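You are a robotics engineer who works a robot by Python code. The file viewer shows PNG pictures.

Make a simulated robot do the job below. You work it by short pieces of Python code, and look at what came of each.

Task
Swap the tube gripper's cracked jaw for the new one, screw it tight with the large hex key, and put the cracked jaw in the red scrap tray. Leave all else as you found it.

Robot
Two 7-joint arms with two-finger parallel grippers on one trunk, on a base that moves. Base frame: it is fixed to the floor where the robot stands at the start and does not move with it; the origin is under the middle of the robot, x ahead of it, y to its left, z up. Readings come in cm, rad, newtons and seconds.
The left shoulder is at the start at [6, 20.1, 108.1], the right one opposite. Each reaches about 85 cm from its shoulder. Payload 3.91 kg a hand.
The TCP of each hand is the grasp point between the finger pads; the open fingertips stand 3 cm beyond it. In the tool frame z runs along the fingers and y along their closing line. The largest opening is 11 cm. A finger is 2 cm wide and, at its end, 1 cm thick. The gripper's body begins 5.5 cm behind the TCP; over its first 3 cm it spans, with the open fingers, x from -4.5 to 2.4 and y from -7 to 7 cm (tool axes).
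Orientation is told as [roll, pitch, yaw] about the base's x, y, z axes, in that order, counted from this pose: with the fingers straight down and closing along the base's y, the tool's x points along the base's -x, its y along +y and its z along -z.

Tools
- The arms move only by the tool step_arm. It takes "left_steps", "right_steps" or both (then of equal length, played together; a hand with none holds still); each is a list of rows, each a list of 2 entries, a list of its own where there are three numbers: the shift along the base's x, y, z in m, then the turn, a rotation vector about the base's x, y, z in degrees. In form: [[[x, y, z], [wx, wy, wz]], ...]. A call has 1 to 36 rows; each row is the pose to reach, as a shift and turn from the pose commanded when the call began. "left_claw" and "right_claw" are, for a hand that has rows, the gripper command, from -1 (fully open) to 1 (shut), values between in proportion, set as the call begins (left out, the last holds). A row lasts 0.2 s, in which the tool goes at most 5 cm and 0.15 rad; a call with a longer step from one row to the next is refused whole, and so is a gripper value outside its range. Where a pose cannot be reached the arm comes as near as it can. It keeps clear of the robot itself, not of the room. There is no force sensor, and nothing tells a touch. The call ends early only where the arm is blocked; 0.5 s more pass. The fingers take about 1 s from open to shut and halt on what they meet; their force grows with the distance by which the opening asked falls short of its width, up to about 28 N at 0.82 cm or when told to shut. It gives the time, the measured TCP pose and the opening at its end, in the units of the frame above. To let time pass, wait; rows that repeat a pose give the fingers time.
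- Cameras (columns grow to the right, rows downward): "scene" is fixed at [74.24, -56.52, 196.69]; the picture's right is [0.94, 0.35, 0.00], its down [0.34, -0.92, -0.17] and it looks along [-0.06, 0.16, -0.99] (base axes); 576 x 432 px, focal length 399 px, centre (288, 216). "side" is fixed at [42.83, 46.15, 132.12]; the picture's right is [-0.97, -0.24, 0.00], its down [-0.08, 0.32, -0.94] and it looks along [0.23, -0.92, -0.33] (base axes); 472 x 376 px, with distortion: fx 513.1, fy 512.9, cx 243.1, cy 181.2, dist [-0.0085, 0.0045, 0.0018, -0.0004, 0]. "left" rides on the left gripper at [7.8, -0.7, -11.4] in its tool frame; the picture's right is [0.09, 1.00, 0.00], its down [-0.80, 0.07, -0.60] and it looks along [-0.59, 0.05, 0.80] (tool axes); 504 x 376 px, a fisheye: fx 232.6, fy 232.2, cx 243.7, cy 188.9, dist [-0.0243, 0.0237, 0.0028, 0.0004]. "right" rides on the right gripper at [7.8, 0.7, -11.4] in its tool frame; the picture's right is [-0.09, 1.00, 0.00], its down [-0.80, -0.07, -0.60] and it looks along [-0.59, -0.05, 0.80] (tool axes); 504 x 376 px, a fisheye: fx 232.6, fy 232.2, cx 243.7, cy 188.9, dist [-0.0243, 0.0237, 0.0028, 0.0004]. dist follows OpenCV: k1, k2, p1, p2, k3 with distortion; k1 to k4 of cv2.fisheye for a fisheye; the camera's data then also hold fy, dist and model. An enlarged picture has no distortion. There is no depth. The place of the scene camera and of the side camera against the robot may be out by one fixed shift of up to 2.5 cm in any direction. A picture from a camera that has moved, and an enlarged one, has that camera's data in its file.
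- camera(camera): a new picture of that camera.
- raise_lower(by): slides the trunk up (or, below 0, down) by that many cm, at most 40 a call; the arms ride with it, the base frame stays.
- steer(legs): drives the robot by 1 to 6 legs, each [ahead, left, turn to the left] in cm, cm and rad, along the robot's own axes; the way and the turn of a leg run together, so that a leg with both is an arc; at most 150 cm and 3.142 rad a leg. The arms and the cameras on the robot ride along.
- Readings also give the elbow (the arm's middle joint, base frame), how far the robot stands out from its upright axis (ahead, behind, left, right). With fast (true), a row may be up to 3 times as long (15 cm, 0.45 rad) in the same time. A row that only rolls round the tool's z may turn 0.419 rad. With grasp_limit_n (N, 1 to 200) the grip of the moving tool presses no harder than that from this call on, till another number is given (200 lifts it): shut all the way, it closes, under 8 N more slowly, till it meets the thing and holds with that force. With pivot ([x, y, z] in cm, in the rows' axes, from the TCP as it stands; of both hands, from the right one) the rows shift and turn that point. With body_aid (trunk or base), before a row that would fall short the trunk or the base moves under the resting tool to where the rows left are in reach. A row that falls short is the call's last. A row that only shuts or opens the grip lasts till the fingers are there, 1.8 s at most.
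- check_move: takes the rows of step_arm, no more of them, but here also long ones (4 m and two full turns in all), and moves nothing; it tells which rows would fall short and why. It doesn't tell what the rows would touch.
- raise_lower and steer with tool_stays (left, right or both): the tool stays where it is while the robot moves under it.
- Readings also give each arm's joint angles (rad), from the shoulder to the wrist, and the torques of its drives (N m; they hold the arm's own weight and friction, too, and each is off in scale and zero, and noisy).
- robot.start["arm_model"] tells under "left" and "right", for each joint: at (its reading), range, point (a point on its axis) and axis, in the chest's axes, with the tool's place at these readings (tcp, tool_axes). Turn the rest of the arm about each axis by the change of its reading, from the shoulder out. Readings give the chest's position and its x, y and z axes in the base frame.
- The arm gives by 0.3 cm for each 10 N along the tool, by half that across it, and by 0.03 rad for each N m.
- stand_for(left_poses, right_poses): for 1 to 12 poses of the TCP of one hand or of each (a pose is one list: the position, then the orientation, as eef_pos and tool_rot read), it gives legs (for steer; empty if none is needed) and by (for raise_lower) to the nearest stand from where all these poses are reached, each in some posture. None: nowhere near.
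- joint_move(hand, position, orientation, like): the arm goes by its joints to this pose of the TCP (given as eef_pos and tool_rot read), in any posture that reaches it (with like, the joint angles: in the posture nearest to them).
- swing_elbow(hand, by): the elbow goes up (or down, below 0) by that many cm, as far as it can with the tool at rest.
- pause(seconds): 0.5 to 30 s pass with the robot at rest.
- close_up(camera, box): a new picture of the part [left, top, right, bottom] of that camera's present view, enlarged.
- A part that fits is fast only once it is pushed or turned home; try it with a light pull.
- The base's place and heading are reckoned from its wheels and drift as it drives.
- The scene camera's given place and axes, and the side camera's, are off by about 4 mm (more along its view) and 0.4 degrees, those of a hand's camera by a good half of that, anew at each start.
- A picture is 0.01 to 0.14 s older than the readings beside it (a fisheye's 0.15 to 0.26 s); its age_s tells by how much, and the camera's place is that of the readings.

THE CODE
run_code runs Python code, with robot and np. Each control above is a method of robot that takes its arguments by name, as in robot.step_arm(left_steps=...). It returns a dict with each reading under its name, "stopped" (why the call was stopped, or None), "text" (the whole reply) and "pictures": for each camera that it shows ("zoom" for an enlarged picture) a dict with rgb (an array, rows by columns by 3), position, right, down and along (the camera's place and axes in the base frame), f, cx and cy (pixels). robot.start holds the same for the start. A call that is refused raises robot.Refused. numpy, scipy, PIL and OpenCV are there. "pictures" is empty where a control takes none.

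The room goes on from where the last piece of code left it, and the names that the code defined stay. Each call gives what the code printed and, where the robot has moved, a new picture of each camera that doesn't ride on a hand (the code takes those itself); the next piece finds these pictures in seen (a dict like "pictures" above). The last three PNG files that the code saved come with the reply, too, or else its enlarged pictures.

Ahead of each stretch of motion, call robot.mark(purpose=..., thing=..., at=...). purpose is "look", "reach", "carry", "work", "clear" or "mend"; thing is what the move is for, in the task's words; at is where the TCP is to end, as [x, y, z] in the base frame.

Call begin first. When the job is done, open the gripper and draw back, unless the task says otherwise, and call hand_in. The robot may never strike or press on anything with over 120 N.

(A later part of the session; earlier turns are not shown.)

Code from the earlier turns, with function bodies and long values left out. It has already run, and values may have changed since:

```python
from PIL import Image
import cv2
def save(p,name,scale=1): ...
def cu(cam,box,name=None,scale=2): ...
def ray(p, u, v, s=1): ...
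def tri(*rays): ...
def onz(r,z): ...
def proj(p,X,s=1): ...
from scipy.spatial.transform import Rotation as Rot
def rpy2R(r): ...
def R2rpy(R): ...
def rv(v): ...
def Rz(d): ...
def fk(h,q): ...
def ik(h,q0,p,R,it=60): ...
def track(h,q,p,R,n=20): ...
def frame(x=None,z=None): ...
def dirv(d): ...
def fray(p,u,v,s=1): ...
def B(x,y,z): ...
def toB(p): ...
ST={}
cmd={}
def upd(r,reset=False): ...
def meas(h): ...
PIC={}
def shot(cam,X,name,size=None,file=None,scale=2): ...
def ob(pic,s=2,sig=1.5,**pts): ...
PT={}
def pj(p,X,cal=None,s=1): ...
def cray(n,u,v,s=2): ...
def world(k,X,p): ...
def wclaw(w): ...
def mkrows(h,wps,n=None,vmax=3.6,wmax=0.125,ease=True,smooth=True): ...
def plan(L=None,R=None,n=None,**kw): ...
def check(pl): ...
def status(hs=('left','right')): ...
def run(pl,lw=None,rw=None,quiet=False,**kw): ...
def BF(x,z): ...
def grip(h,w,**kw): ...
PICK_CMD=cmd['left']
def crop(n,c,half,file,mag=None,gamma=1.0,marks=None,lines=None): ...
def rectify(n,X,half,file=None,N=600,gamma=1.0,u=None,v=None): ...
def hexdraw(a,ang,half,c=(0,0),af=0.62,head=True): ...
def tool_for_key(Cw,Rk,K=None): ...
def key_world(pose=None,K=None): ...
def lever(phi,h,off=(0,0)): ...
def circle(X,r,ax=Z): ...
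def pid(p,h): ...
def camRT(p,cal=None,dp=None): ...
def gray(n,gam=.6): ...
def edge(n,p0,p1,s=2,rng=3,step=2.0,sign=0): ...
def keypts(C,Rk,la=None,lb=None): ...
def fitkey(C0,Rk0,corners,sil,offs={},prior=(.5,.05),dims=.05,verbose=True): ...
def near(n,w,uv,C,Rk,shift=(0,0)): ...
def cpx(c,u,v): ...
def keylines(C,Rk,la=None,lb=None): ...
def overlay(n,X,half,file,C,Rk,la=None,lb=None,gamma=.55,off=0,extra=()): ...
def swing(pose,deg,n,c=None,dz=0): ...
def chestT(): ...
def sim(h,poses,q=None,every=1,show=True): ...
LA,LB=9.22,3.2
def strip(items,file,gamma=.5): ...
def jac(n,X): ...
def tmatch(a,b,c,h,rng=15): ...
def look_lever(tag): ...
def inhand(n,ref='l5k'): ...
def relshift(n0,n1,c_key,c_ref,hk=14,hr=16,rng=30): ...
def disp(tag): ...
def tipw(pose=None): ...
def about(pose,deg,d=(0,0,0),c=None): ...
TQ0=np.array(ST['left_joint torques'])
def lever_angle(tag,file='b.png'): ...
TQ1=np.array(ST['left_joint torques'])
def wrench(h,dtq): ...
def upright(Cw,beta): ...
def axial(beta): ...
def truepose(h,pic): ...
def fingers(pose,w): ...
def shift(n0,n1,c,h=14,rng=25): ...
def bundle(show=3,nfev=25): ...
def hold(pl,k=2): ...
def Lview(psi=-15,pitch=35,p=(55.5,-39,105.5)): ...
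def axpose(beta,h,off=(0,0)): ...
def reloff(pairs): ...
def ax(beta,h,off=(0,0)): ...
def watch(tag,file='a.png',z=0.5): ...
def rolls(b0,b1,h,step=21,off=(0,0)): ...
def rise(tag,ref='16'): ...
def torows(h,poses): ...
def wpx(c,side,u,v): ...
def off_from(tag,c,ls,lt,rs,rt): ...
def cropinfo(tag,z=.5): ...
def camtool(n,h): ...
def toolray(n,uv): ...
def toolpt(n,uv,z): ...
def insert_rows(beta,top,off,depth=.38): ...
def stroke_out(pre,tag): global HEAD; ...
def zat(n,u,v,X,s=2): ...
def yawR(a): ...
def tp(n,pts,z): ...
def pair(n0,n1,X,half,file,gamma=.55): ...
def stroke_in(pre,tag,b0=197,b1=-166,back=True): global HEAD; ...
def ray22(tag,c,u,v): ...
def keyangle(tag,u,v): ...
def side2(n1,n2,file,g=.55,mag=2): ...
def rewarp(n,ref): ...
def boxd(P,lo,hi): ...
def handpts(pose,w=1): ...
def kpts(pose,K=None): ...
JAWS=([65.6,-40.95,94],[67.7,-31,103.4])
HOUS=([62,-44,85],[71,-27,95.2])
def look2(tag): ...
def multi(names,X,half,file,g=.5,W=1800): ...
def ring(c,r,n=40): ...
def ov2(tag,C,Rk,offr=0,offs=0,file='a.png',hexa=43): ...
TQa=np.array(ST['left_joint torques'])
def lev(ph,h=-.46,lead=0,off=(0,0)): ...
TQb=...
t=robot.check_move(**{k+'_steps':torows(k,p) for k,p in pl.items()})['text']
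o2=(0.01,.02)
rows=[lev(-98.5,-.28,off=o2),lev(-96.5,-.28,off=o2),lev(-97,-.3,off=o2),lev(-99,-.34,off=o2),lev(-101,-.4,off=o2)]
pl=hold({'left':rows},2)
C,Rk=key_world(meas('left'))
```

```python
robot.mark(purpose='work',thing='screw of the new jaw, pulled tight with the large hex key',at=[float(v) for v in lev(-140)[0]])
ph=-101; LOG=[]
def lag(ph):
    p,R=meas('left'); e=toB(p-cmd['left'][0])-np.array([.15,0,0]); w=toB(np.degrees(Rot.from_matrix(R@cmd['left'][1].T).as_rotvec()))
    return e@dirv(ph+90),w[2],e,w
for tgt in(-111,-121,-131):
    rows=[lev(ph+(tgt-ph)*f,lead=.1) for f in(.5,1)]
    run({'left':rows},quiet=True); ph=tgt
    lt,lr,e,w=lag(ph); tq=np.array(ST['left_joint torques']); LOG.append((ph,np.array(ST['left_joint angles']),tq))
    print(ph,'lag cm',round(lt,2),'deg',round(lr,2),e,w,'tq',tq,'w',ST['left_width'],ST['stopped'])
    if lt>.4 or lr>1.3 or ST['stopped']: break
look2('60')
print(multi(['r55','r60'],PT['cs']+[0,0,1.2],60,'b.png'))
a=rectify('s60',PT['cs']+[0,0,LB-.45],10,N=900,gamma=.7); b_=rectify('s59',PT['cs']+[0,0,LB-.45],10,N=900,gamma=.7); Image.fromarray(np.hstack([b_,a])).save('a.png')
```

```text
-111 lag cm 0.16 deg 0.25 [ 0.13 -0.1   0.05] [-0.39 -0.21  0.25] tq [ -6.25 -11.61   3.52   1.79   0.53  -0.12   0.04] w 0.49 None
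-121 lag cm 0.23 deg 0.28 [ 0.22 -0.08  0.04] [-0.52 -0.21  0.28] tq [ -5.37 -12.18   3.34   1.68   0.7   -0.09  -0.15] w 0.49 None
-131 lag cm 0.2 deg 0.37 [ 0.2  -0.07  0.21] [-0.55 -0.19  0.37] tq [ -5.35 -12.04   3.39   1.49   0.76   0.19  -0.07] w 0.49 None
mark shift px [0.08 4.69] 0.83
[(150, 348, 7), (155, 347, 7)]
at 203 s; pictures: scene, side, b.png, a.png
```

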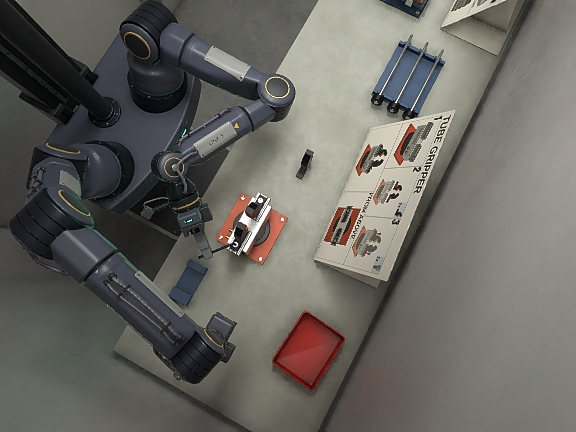

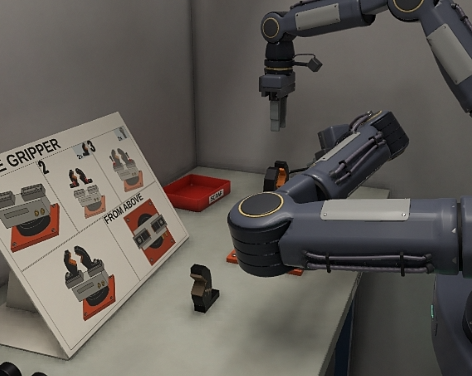

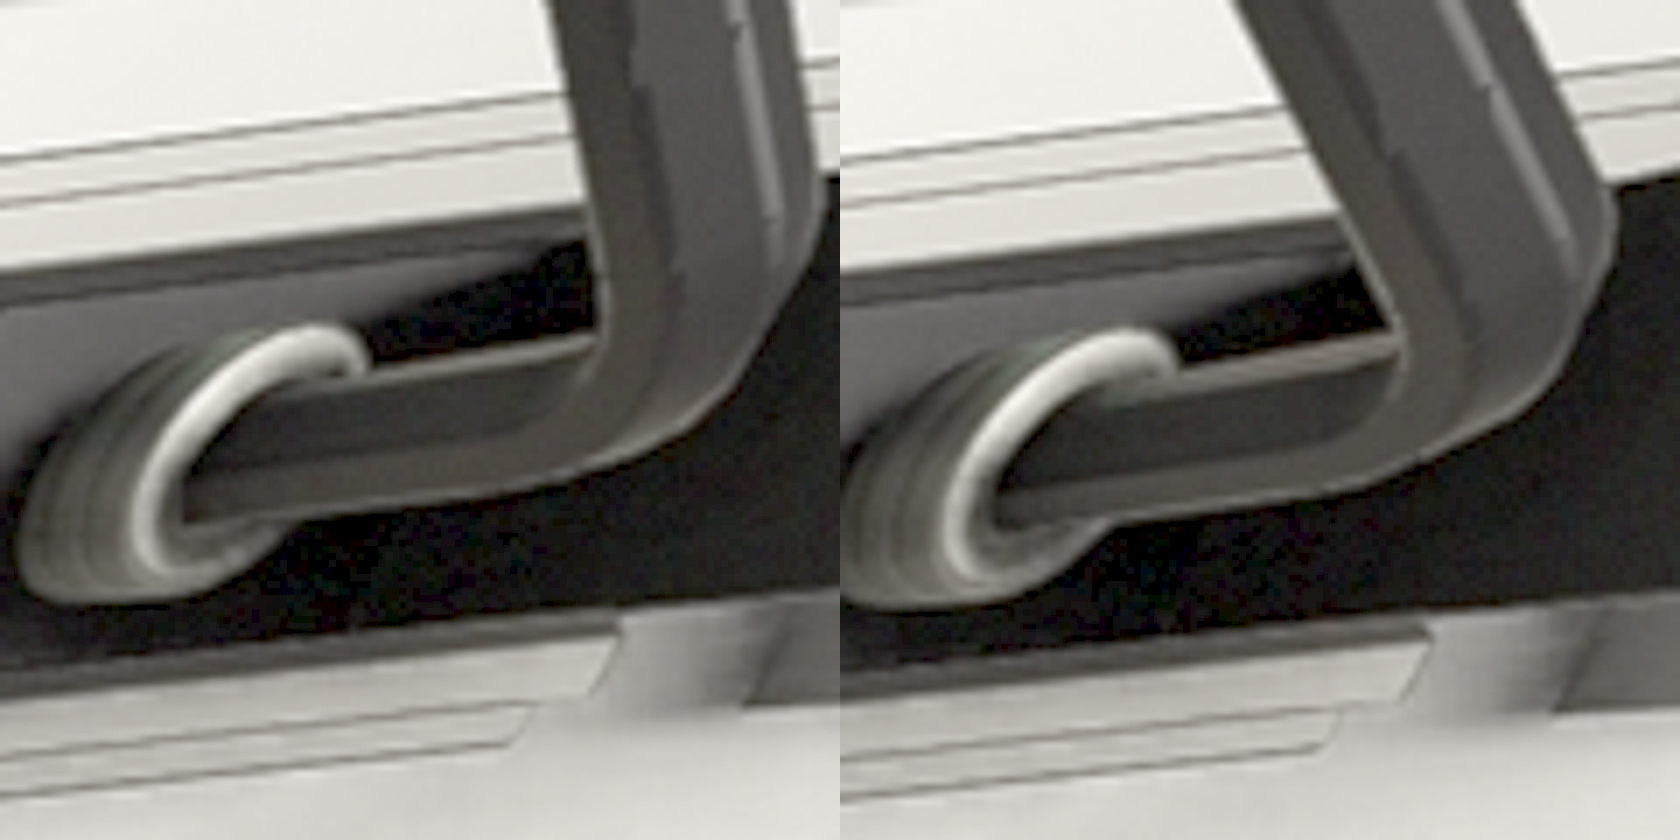

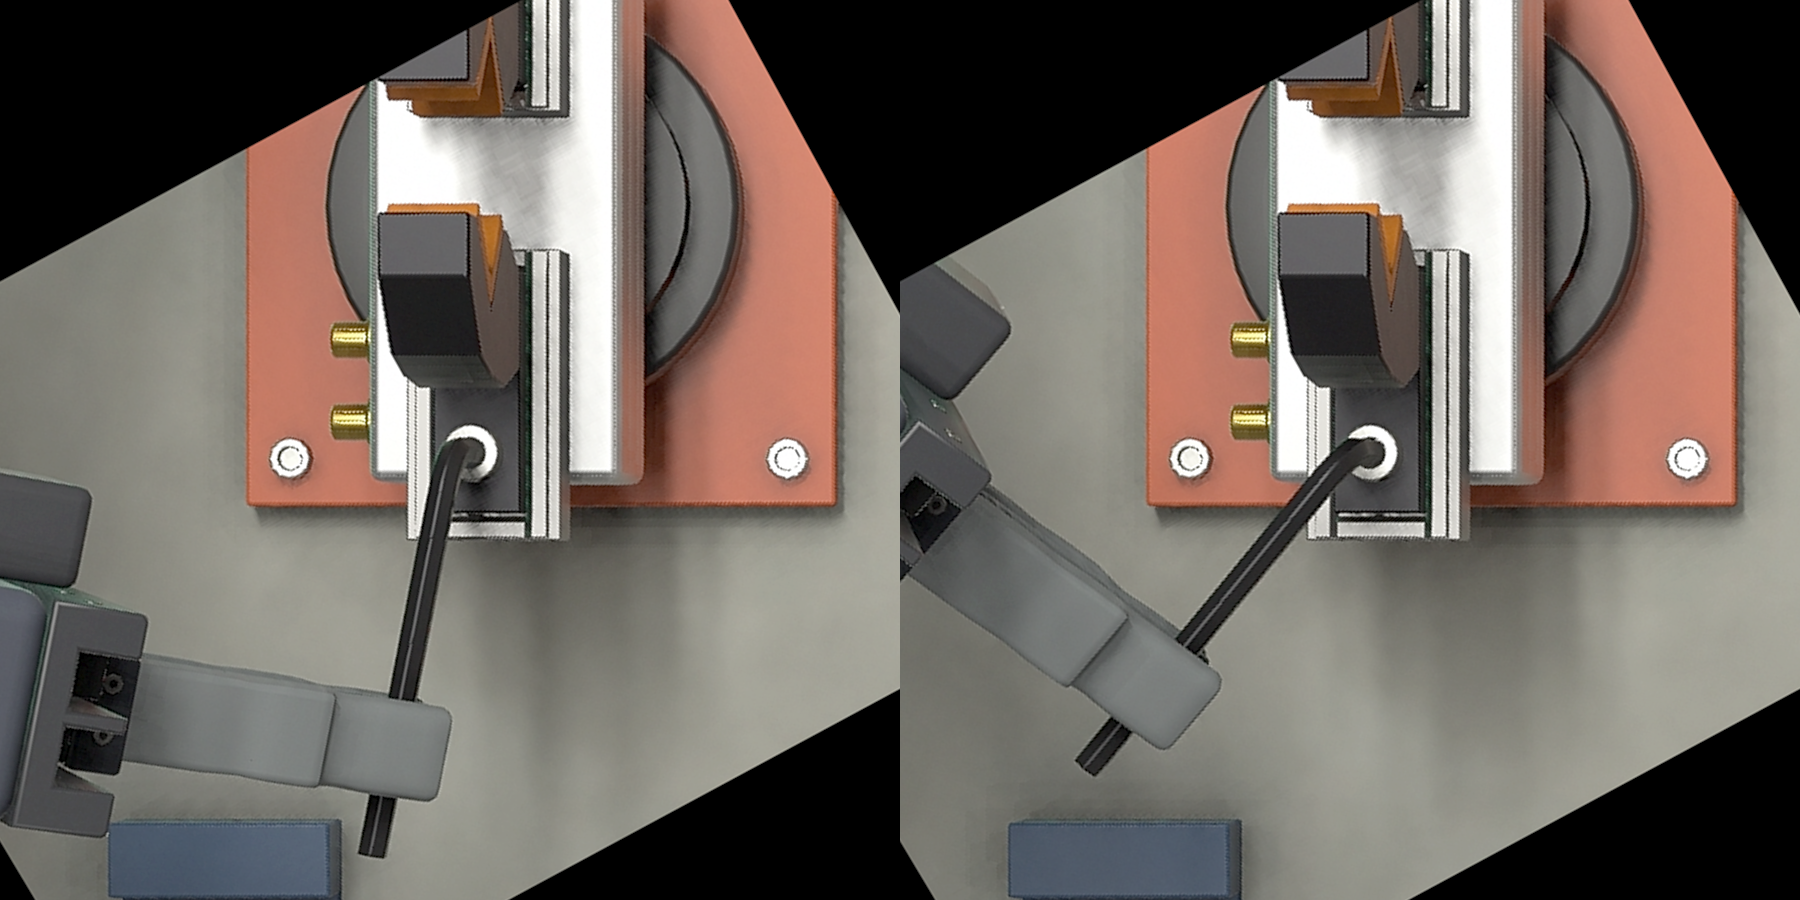

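```python
def screw_torque(q,tq,tq0):
    cp,cA=chestT(); P,R_,pts,axs=fk('left',np.array(q)); Pt=cA@(PT['cs']+[0,0,-.2]-cp)
    J=np.vstack([np.cross(axs,(Pt-pts)/100).T,axs.T]); W=1/np.array([.5,.6,.4,.4,.15,.15,.05])
    A=np.vstack([J.T*W[:,None],np.c_[np.zeros((2,3)),cA[:,:2].T]/.15]); y=np.r_[(np.array(tq)-tq0)*W,0,0]
    w=np.linalg.lstsq(A,y,rcond=None)[0]; sd=np.sqrt(np.diag(np.linalg.inv(A.T@A)))
    return toB(cA.T@w[:3]),toB(cA.T@w[3:]),sd[5],(A@w-y)
T137=np.array([-4.38,-14.7,5.62,-2.07,-.93,-.22,.01]); T100=np.array([-4.78,-16.38,5.26,-.45,-.87,-.09,.01])
for ph_,q,tq in LOG:
    f_=(ph_+99.5)/(-37.5); print(ph_,screw_torque(q,tq,T100*(1-f_)+T137*f_))
print('stroke1 end',screw_torque([0.34,1.34,1.28,2.,-1.99,0.6,2.2],TQb,T137+np.array([0,1,0,0,.1,-.1,0])))
print('loosening',TQ0,TQ1)
print('inserted',screw_torque([0.1,1.49,1.31,2.01,-2.45,1.17,2.81],TQa,T137))
```

```text
-111 (array([-7.68,  2.39, -3.4 ]), array([ 0.03, -0.19, -0.72]), np.float64(0.21720773881534933), array([ 0.14, -2.14,  1.27, -0.93,  1.7 , -0.4 ,  0.07,  0.05, -1.28]))
-121 (array([-7.32,  4.83, -3.08]), array([ 0.  , -0.14, -1.13]), np.float64(0.21847027924234805), array([-0.08, -1.27,  1.17, -0.93,  1.28, -0.2 , -0.01, -0.12, -0.93]))
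-131 (array([-8.52,  6.05, -2.32]), array([ 0.06, -0.15, -0.93]), np.float64(0.22042484958601094), array([ 0.51, -1.54,  0.96, -0.57,  1.18, -0.51,  0.11,  0.28, -1.04]))
stroke1 end (array([-6.14,  5.04,  2.65]), array([ 0.04,  0.07, -0.92]), np.float64(0.24506423746983028), array([ 0.6 ,  0.86, -0.27,  0.86, -1.26, -0.13,  0.19,  0.31,  0.45]))
loosening [ -5.62 -14.48   5.77  -0.25  -1.03  -0.38   0.17] [ -5.54 -15.24   4.42   0.59  -0.76  -0.61   0.22]
inserted (array([-3.26, -0.77,  0.35]), array([ 0.03, -0.05,  0.12]), np.float64(0.22092937306713994), array([ 0.14, -1.23, -0.11, -0.19,  0.41, -0.39,  0.09,  0.13, -0.36]))
at 203 s; pictures: none, as the robot has not moved
```

```python
inhand('l60k','l12k'); 
try:
    z0=PIC['l4k']; PIC['tmp']=dict(z0); rewarp('tmp','l12k'); inhand('tmp','l12k')
except Exception as e: print(e)
w2=(B(56,-52,100),BF([-1,.25,-.95],[.66,-.25,-.71]))
PL=(PICK_CMD[0]+B(0,.1,0),PICK_CMD[1])
prePL=(PL[0]+[0,0,1.0],PL[1]); hiPL=(PL[0]+B(-.3,0,5),PL[1])
out=[lev(-129.5,-.42),lev(-128.5,-.15),lev(-128.5,.4),lev(-128.5,1.3,off=(-.1,-.2))]
c0=cmd['left']; cmd['left']=out[-1]
rest=mkrows('left',[lever(-128,3.2,(-2,-2.5)),w2,hiPL,prePL]); cmd['left']=c0
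rows=out+rest; print(len(rows))
HOLD=([55.8,-62.8,85],[61.5,-51.4,86.8]); BENCH=([50,-80,80],[110,50,85]); PLATE=([59,-43,85],[74,-28,86.3])
for i,P in enumerate(rows): 
    if i%2==0 or i==len(rows)-1: print(i,toB(P[0]),'key-jaws %.1f key-hous %.1f key-holder %.1f hand-jaws %.1f hand-housing %.1f hand-bench %.1f'%(boxd(kpts(P),*JAWS),boxd(kpts(P),*HOUS),boxd(kpts(P),*HOLD),boxd(handpts(P),*JAWS),boxd(handpts(P),*HOUS),boxd(handpts(P),*BENCH)))
pl=hold({'left':rows},2)
t=robot.check_move(**{k+'_steps':torows(k,p) for k,p in pl.items()})['text']; print(t)
q=sim('left',rows,every=4)
for n in('l4k','d4k','d2k'):
    print(n,toB(PIC[n]['poseL'][0]))
```

```text
mark shift px [0.08 4.69] 0.83
mark shift px [-16.31  17.24] 0.67
31
0 [ 60.81 -46.37 100.92] key-jaws 1.4 key-hous 1.4 key-holder 13.2 hand-jaws 5.3 hand-housing 3.6 hand-bench 12.6
2 [ 60.88 -46.47 101.74] key-jaws 1.4 key-hous 2.3 key-holder 14.0 hand-jaws 5.6 hand-housing 4.3 hand-bench 13.4
4 [ 60.18 -47.45 103.28] key-jaws 2.3 key-hous 3.8 key-holder 15.3 hand-jaws 6.9 hand-housing 6.1 hand-bench 15.0
6 [ 58.71 -49.29 104.11] key-jaws 4.2 key-hous 5.4 key-holder 15.5 hand-jaws 8.7 hand-housing 7.9 hand-bench 15.7
8 [ 58.16 -49.84 103.27] key-jaws 4.8 key-hous 6.0 key-holder 14.5 hand-jaws 8.8 hand-housing 7.6 hand-bench 14.7
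10 [ 57.61 -50.39 102.44] key-jaws 5.9 key-hous 6.8 key-holder 13.2 hand-jaws 8.7 hand-housing 7.5 hand-bench 13.8
12 [ 57.06 -50.94 101.6 ] key-jaws 7.2 key-hous 7.8 key-holder 11.9 hand-jaws 8.4 hand-housing 7.6 hand-bench 13.1
14 [ 56.51 -51.49 100.77] key-jaws 8.9 key-hous 8.9 key-holder 10.8 hand-jaws 8.6 hand-housing 7.8 hand-bench 12.5
16 [ 56.1  -52.02  99.9 ] key-jaws 10.8 key-hous 10.1 key-holder 9.9 hand-jaws 9.2 hand-housing 8.0 hand-bench 11.9
18 [ 56.08 -52.5   98.94] key-jaws 13.0 key-hous 10.1 key-holder 8.9 hand-jaws 9.6 hand-housing 8.1 hand-bench 10.8
20 [ 56.16 -52.97  97.96] key-jaws 14.5 key-hous 9.9 key-holder 8.1 hand-jaws 10.0 hand-housing 8.3 hand-bench 9.5
22 [ 56.23 -53.44  96.98] key-jaws 14.3 key-hous 9.7 key-holder 7.3 hand-jaws 9.8 hand-housing 8.6 hand-bench 8.4
24 [ 56.31 -53.9   95.99] key-jaws 14.1 key-hous 9.5 key-holder 6.6 hand-jaws 10.2 hand-housing 9.1 hand-bench 7.3
26 [ 56.39 -54.37  95.01] key-jaws 14.0 key-hous 9.4 key-holder 6.0 hand-jaws 11.3 hand-housing 9.8 hand-bench 6.3
28 [ 56.56 -54.74  92.79] key-jaws 14.2 key-hous 9.4 key-holder 4.1 hand-jaws 10.7 hand-housing 9.6 hand-bench 4.2
30 [ 56.76 -54.81  90.08] key-jaws 14.9 key-hous 9.4 key-holder 1.4 hand-jaws 10.3 hand-housing 7.6 hand-bench 1.5
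every row is in reach
0 [ 0.06  1.69  1.43  1.97 -2.59  1.42  2.76] 0.0 elbow [ 57.75  -6.72 103.6 ]
4 [-0.01  1.66  1.47  1.94 -2.55  1.48  2.77] 0.0 elbow [ 57.91  -8.68 105.28]
8 [-0.15  1.57  1.43  1.85 -2.38  1.51  2.5 ] 0.0 elbow [ 57.69 -12.03 109.72]
12 [-0.27  1.5   1.32  1.75 -2.22  1.53  2.11] 0.0 elbow [ 56.78 -14.82 113.43]
16 [-0.39  1.46  1.22  1.66 -2.11  1.56  1.7 ] 0.0 elbow [ 55.31 -18.13 115.93]
20 [-0.43  1.45  1.16  1.57 -1.99  1.49  1.19] 0.0 elbow [ 54.81 -19.08 116.52]
24 [-0.49  1.47  1.11  1.45 -1.88  1.47  0.66] 0.0 elbow [ 54.04 -20.88 116.59]
28 [-0.55  1.52  1.04  1.33 -1.82  1.48  0.21] 0.0 elbow [ 53.08 -23.35 115.55]
30 [-0.55  1.57  1.01  1.32 -1.85  1.44  0.19] 0.0 elbow [ 53.15 -23.8  114.16]
l4k [ 56.83 -55.01  89.06]
d4k [ 56.83 -55.01  89.06]
d2k [ 54.83 -54.67  92.09]
at 203 s; pictures: scene, side
```

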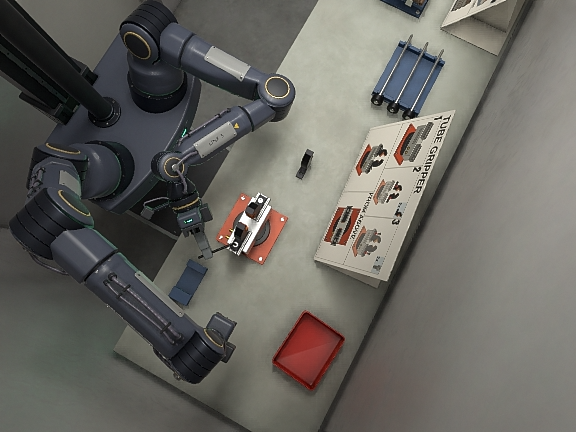

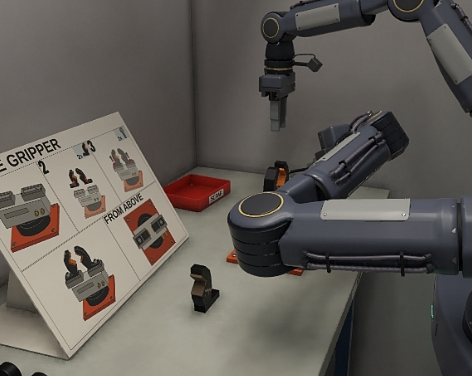

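```python
robot.mark(purpose='carry',thing='large hex key, back to its holder',at=[float(v) for v in PL[0]])
run(pl)
p,R=meas('left'); shot('left',p+R@[0.5,0,2.15],'l61k',150); rewarp('l61k','l12k')
ims=[cv2.resize((255*(PIC[n]['rgb']/255.)**.6).astype(np.uint8),None,fx=1.8,fy=1.8,interpolation=cv2.INTER_CUBIC) for n in('tmp','l61k')]
Image.fromarray(np.hstack(ims)).save('a.png')
shot('side',PT['mark'],'d61k',None); shot('scene',PT['mark'],'s61k',None,'c.png'); shot('right',PT['mark'],'r61k',130)
print(multi(['d4k','d61k'],PT['mark'],110,'b.png',g=.7))
```

```text
left B [ 56.89 -54.93  89.99] err [ 0.13 -0.12 -0.09] rot err deg [0.12 0.08 0.09] w 0.49
   q [-0.55  1.56  0.99  1.32 -1.84  1.44  0.19] tq [ -4.41 -18.41   4.87  -2.78  -0.56   0.22   0.02] elbow [ 52.91 -23.6  114.61]
   t 210.1 chest [ 14.52 -29.98 108.15] stopped None
[(150, 82, 4), (140, 79, 4)]
at 210 s; pictures: scene, side, a.png, c.png, b.png
```

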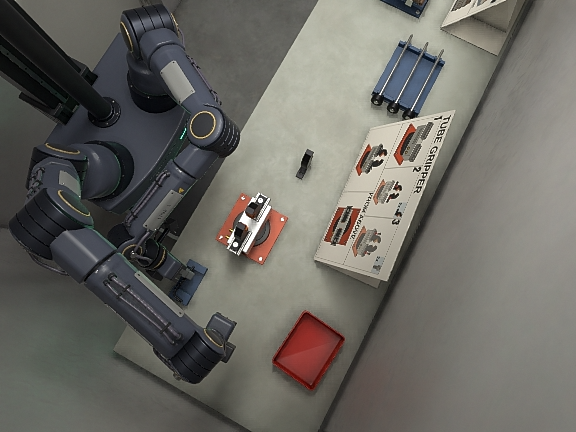

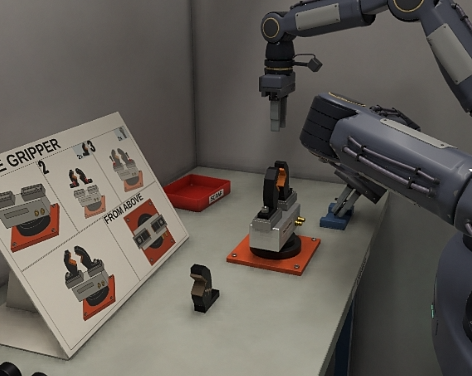

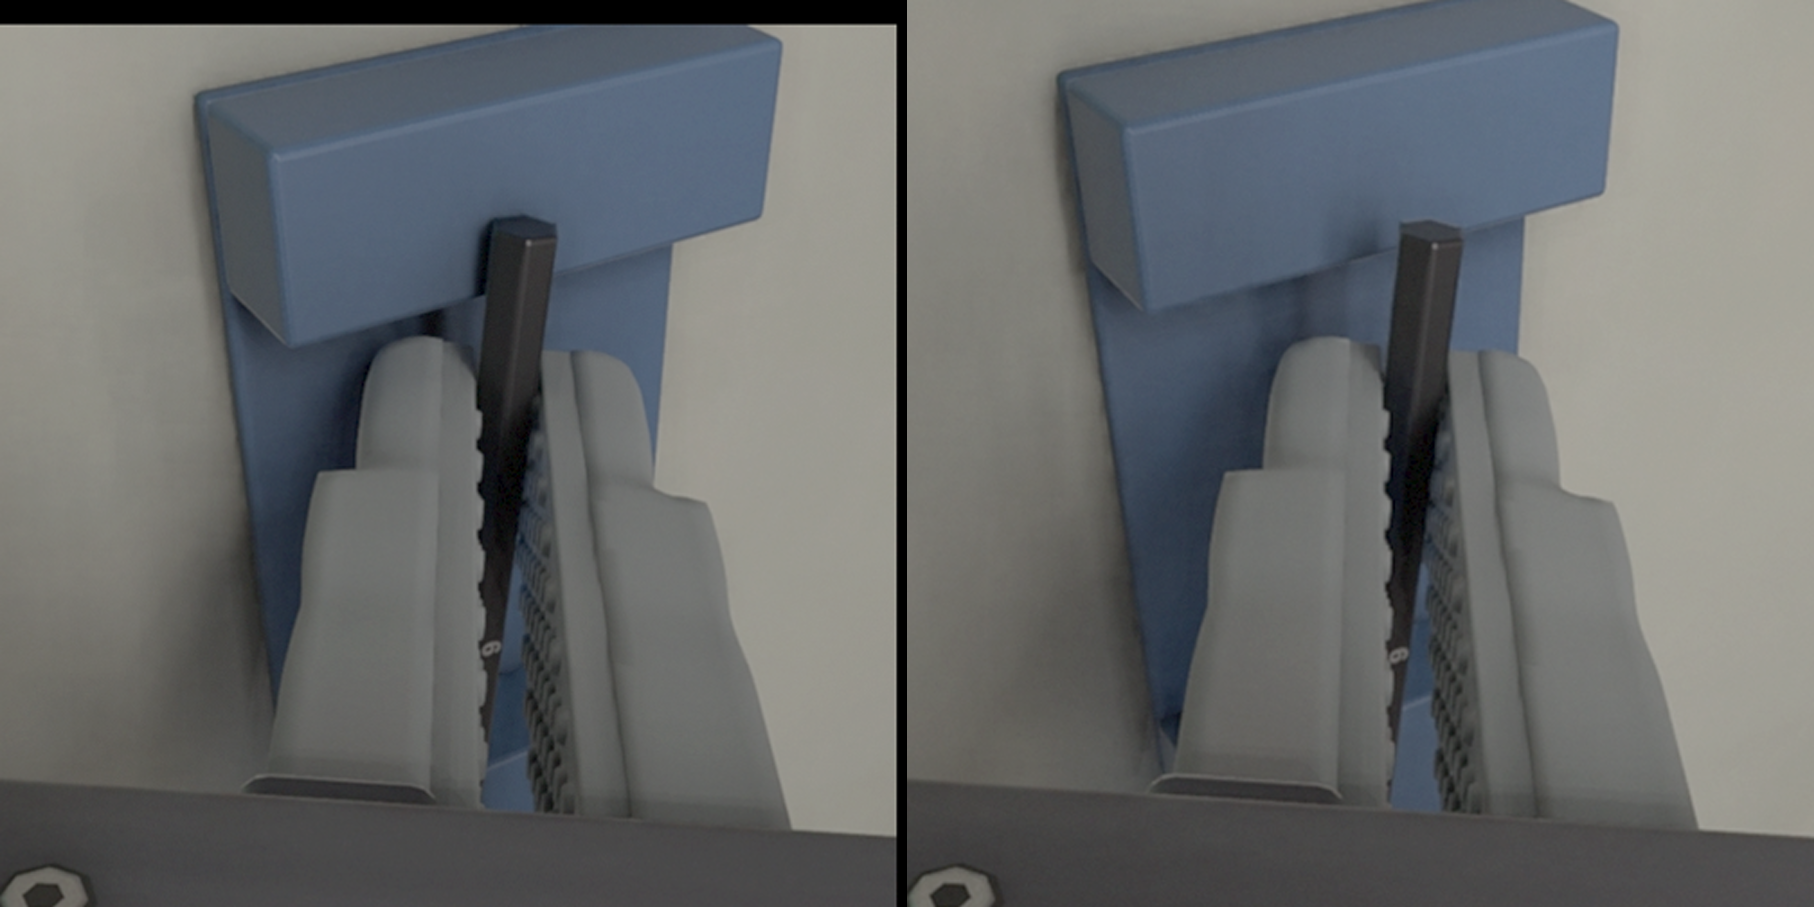

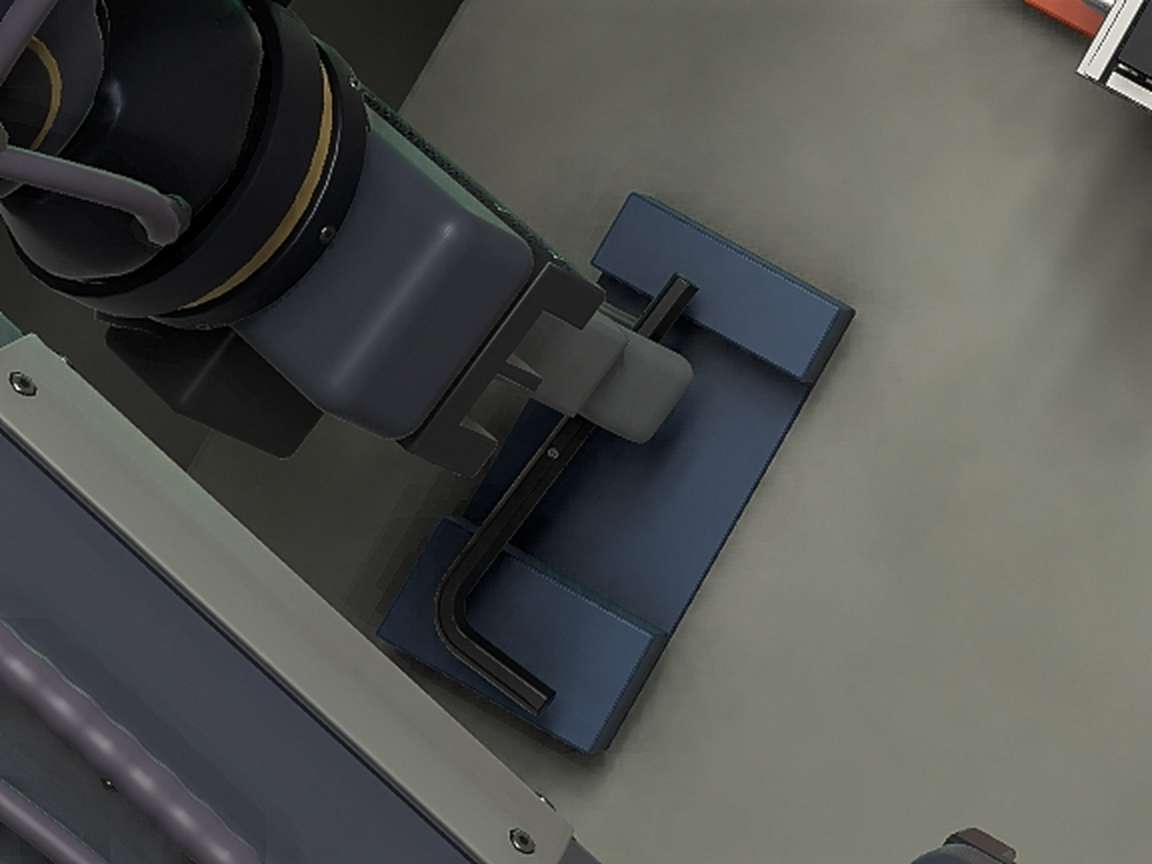

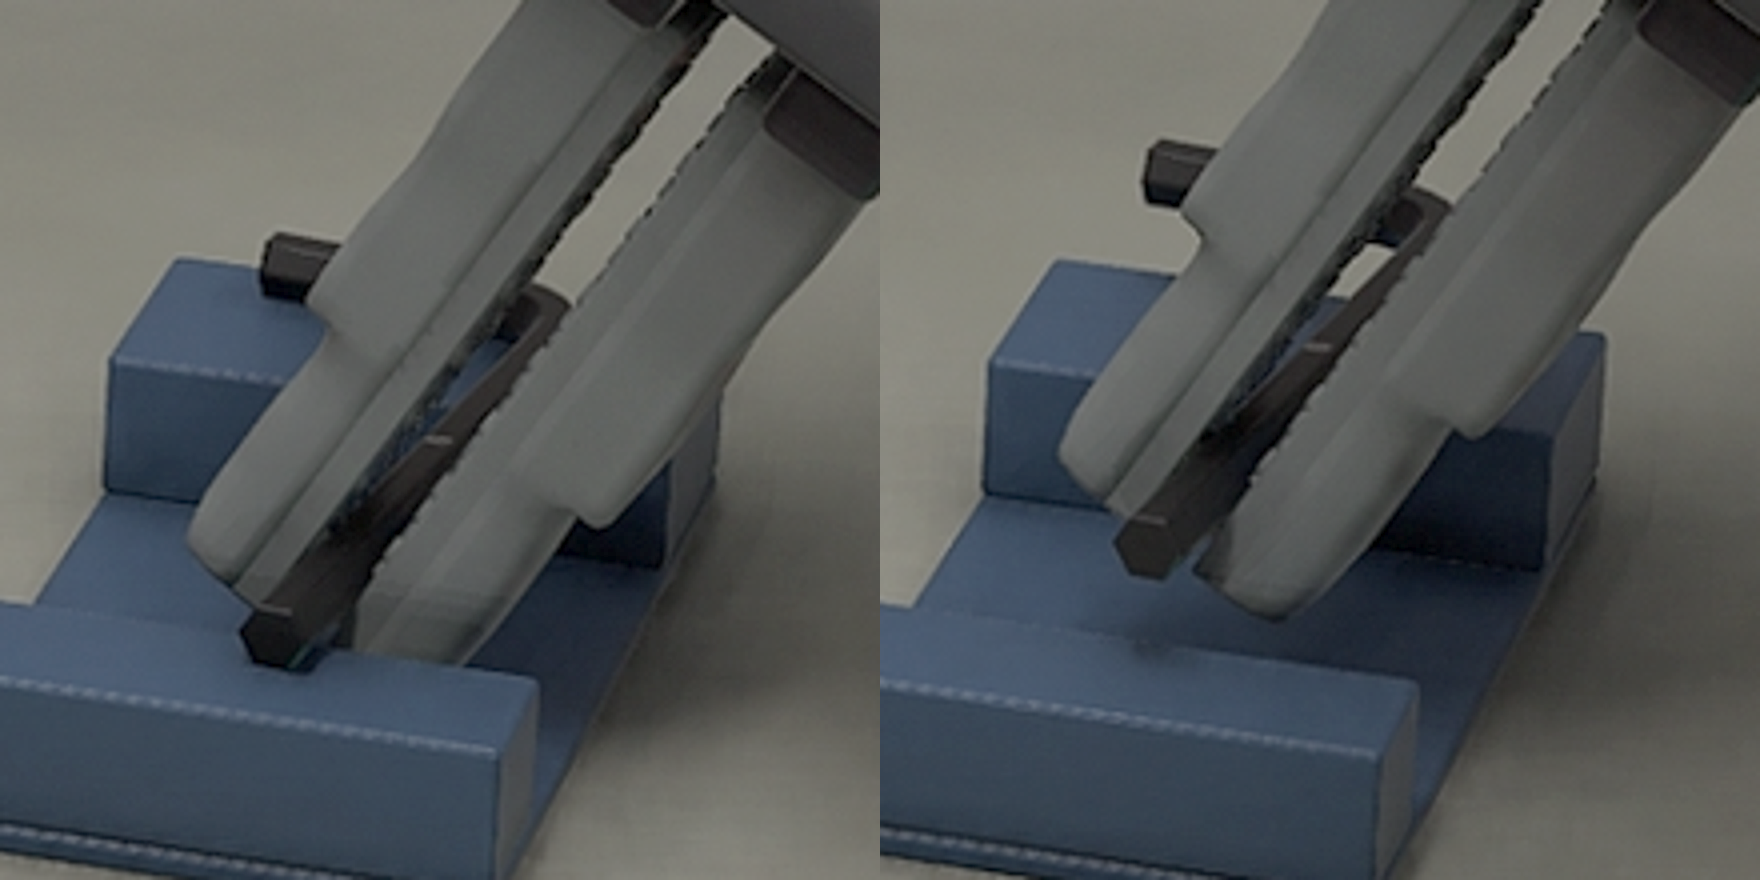

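```python
PL=(PL[0]+B(-.03,.03,.03),PL[1])
rows=[(PL[0]+[0,0,.4],PL[1]),(PL[0]+[0,0,.1],PL[1]),PL,PL]
run({'left':rows})
shot('side',PT['mark'],'d62k',None)
print(multi(['d4k','d62k'],PT['mark'],110,'a.png',g=.7))
if abs(meas('left')[0][2]-89.06)<.15:
    robot.mark(purpose='clear',thing='large hex key, laid on its holder',at=[float(v) for v in PL[0]-4*PL[1][:,2]])
    grip('left',1.5)
    shot('side',PT['mark'],'d63k',None); shot('scene',PT['mark'],'s63k',None,'c.png')
    print(multi(['d62k','d63k'],PT['mark'],110,'b.png',g=.7))
```

```text
left B [ 56.91 -54.77  89.12] err [0.18 0.01 0.01] rot err deg [0.12 0.08 0.09] w 0.49
   q [-0.55  1.57  0.98  1.32 -1.85  1.43  0.21] tq [ -4.47 -18.6    5.02  -2.36  -0.51   0.26  -0.02] elbow [ 53.23 -23.87 114.35]
   t 211.0 chest [ 14.52 -29.98 108.15] stopped None
[(150, 82, 4), (140, 79, 4)]
left B [ 56.95 -54.78  89.13] err [0.22 0.   0.02] rot err deg [0.12 0.08 0.09] w 1.54
   q [-0.55  1.57  0.98  1.32 -1.85  1.43  0.2 ] tq [ -4.42 -18.35   4.91  -2.59  -0.54   0.26   0.11] elbow [ 53.23 -23.87 114.35]
   t 211.8 chest [ 14.52 -29.98 108.15] stopped None
[(140, 79, 4), (140, 79, 4)]
at 212 s; pictures: scene, side, a.png, c.png, b.png
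```

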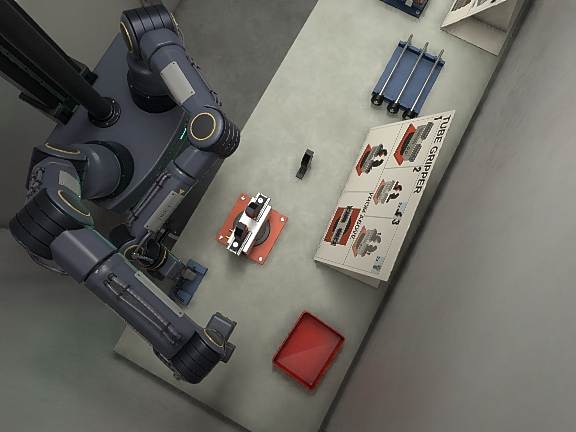

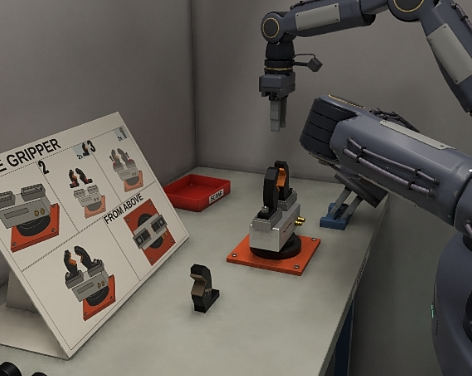

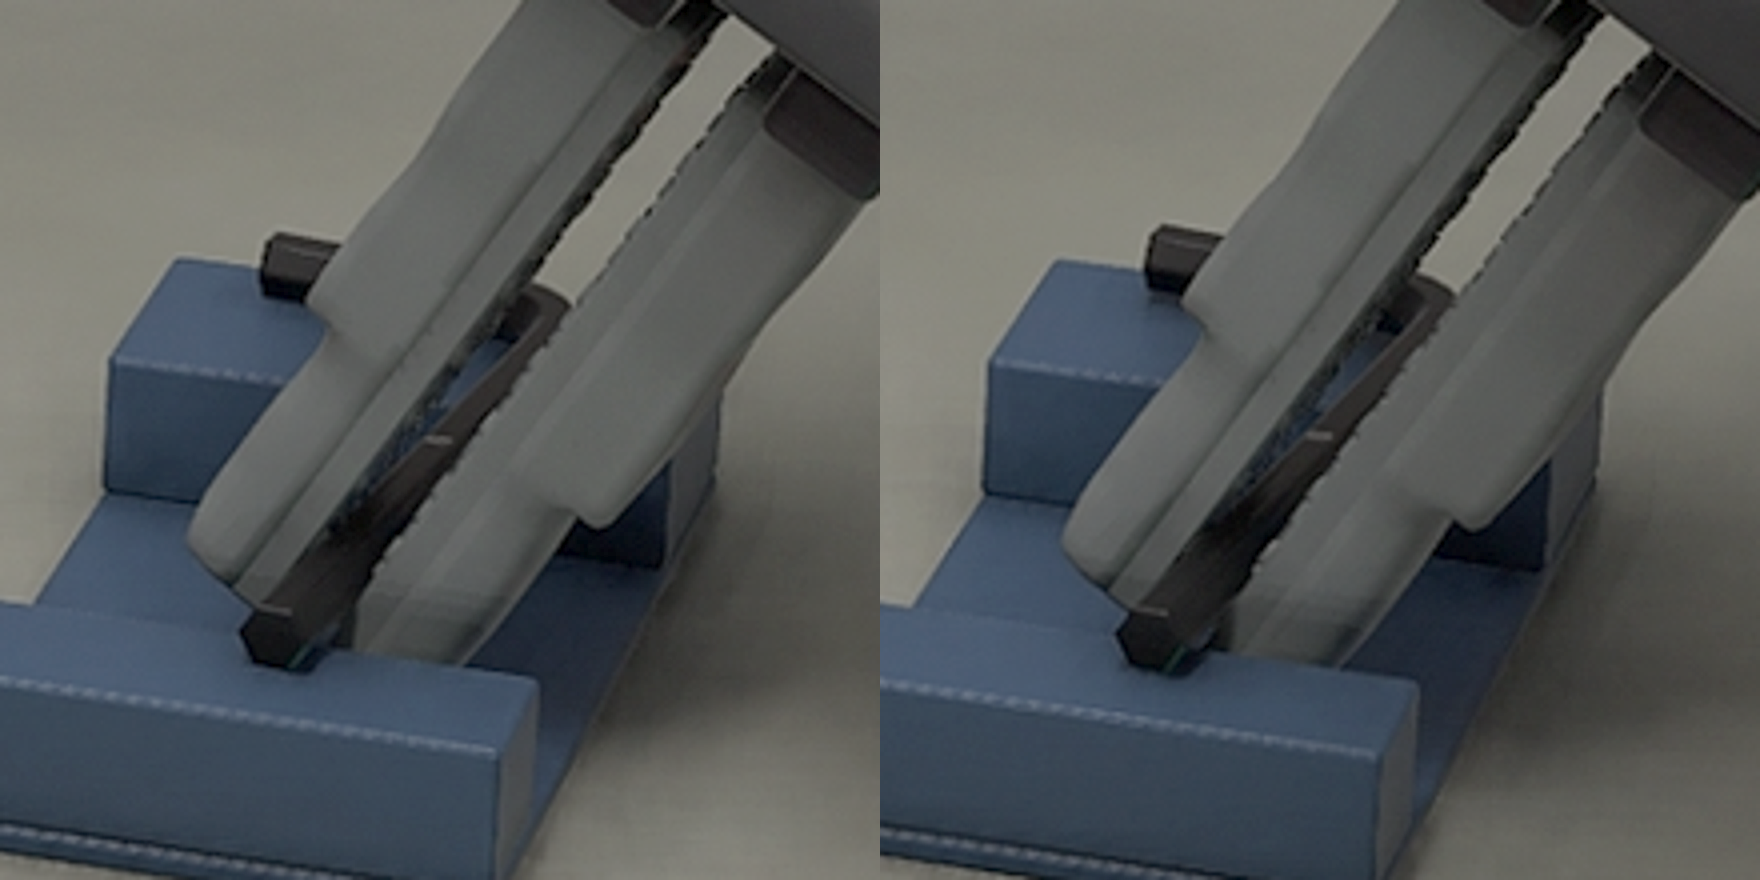

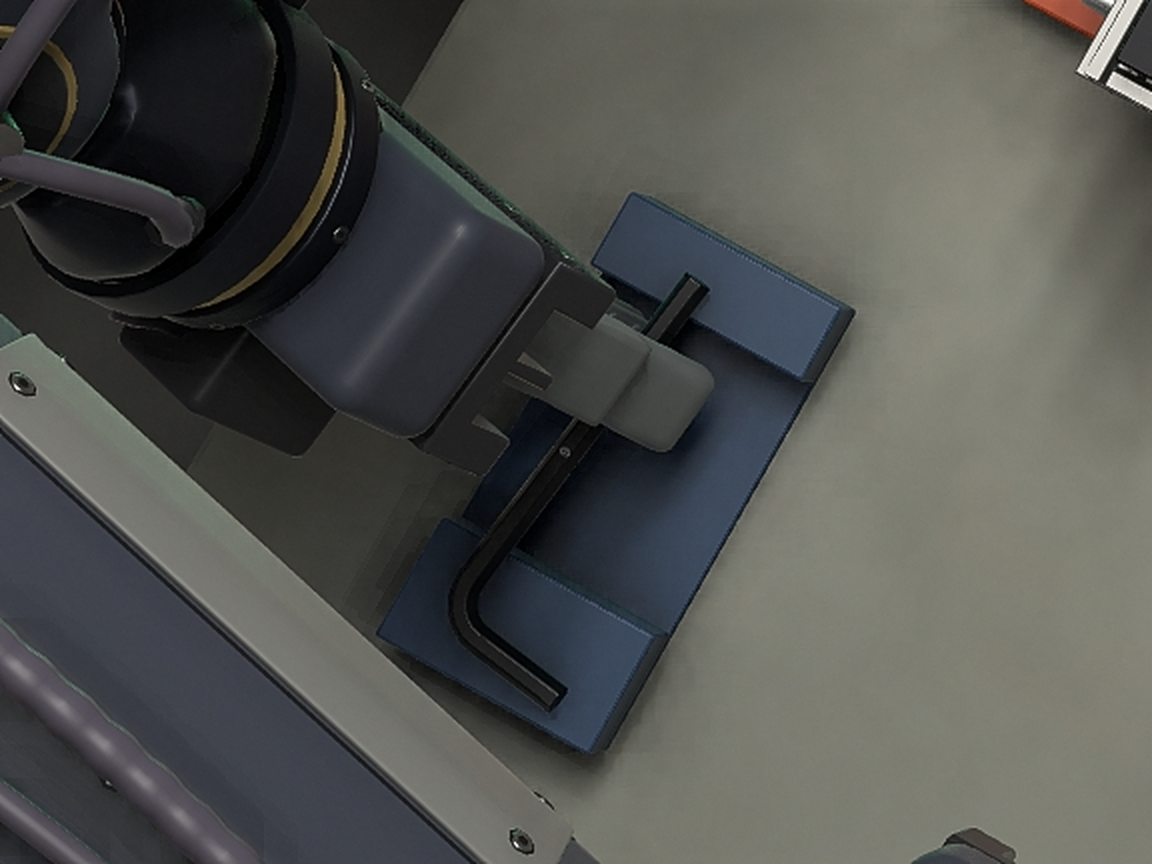

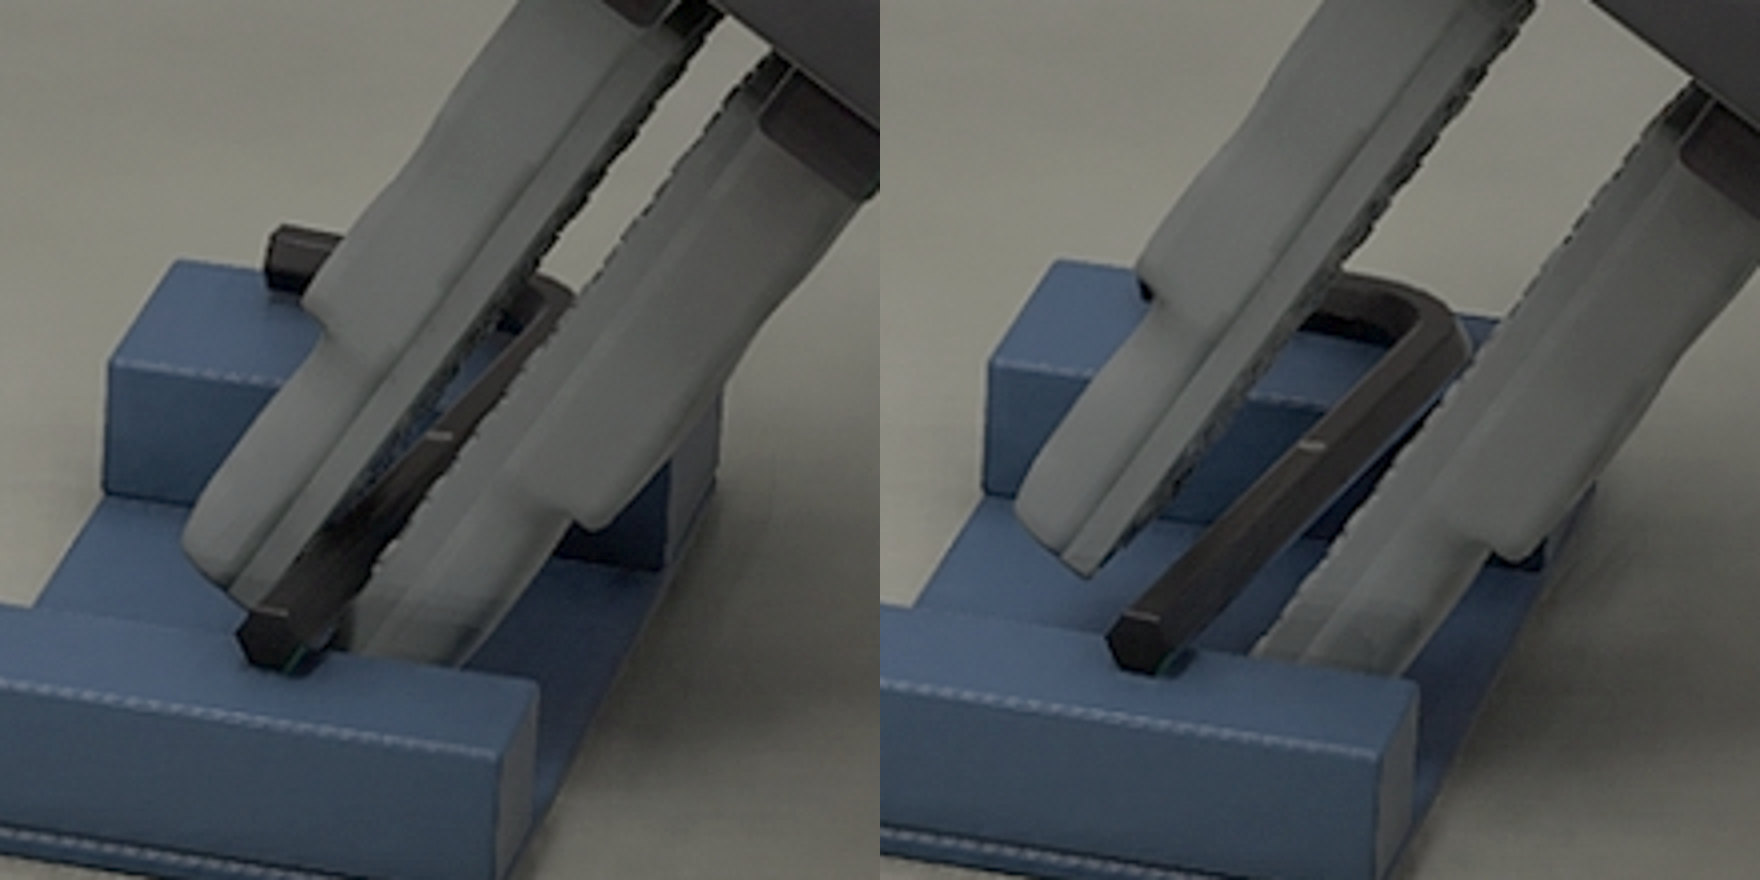

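```python
JT=B(71.15,-11.2,93.27); TR=B(95,-56.5,87)
shot('scene',JT+B(0,-2,-4),'s64j',None); shot('side',JT+B(0,-2,-4),'d64j',None)
shot('scene',TR,'s64t',130); shot('side',TR,'d64t',110)
a=rectify('s64j',B(71,-13,93.27),6,N=900,gamma=.6); b_=rectify('s64j',B(71,-13,86.2),6,N=900,gamma=.6); Image.fromarray(np.hstack([a,b_])).save('a.png')
a=rectify('s64t',B(95,-56.5,88),10,N=900,gamma=.7); b_=cv2.resize((255*(PIC['d64t']['rgb']/255.)**.7).astype(np.uint8),(1000,797)); b_=np.vstack([b_,np.zeros((103,1000,3),np.uint8)]); Image.fromarray(np.hstack([a,b_])).save('b.png')
save(PIC['d64j'],'c.png',2)
```

```text
at 212 s; pictures: a.png, b.png, c.png
```

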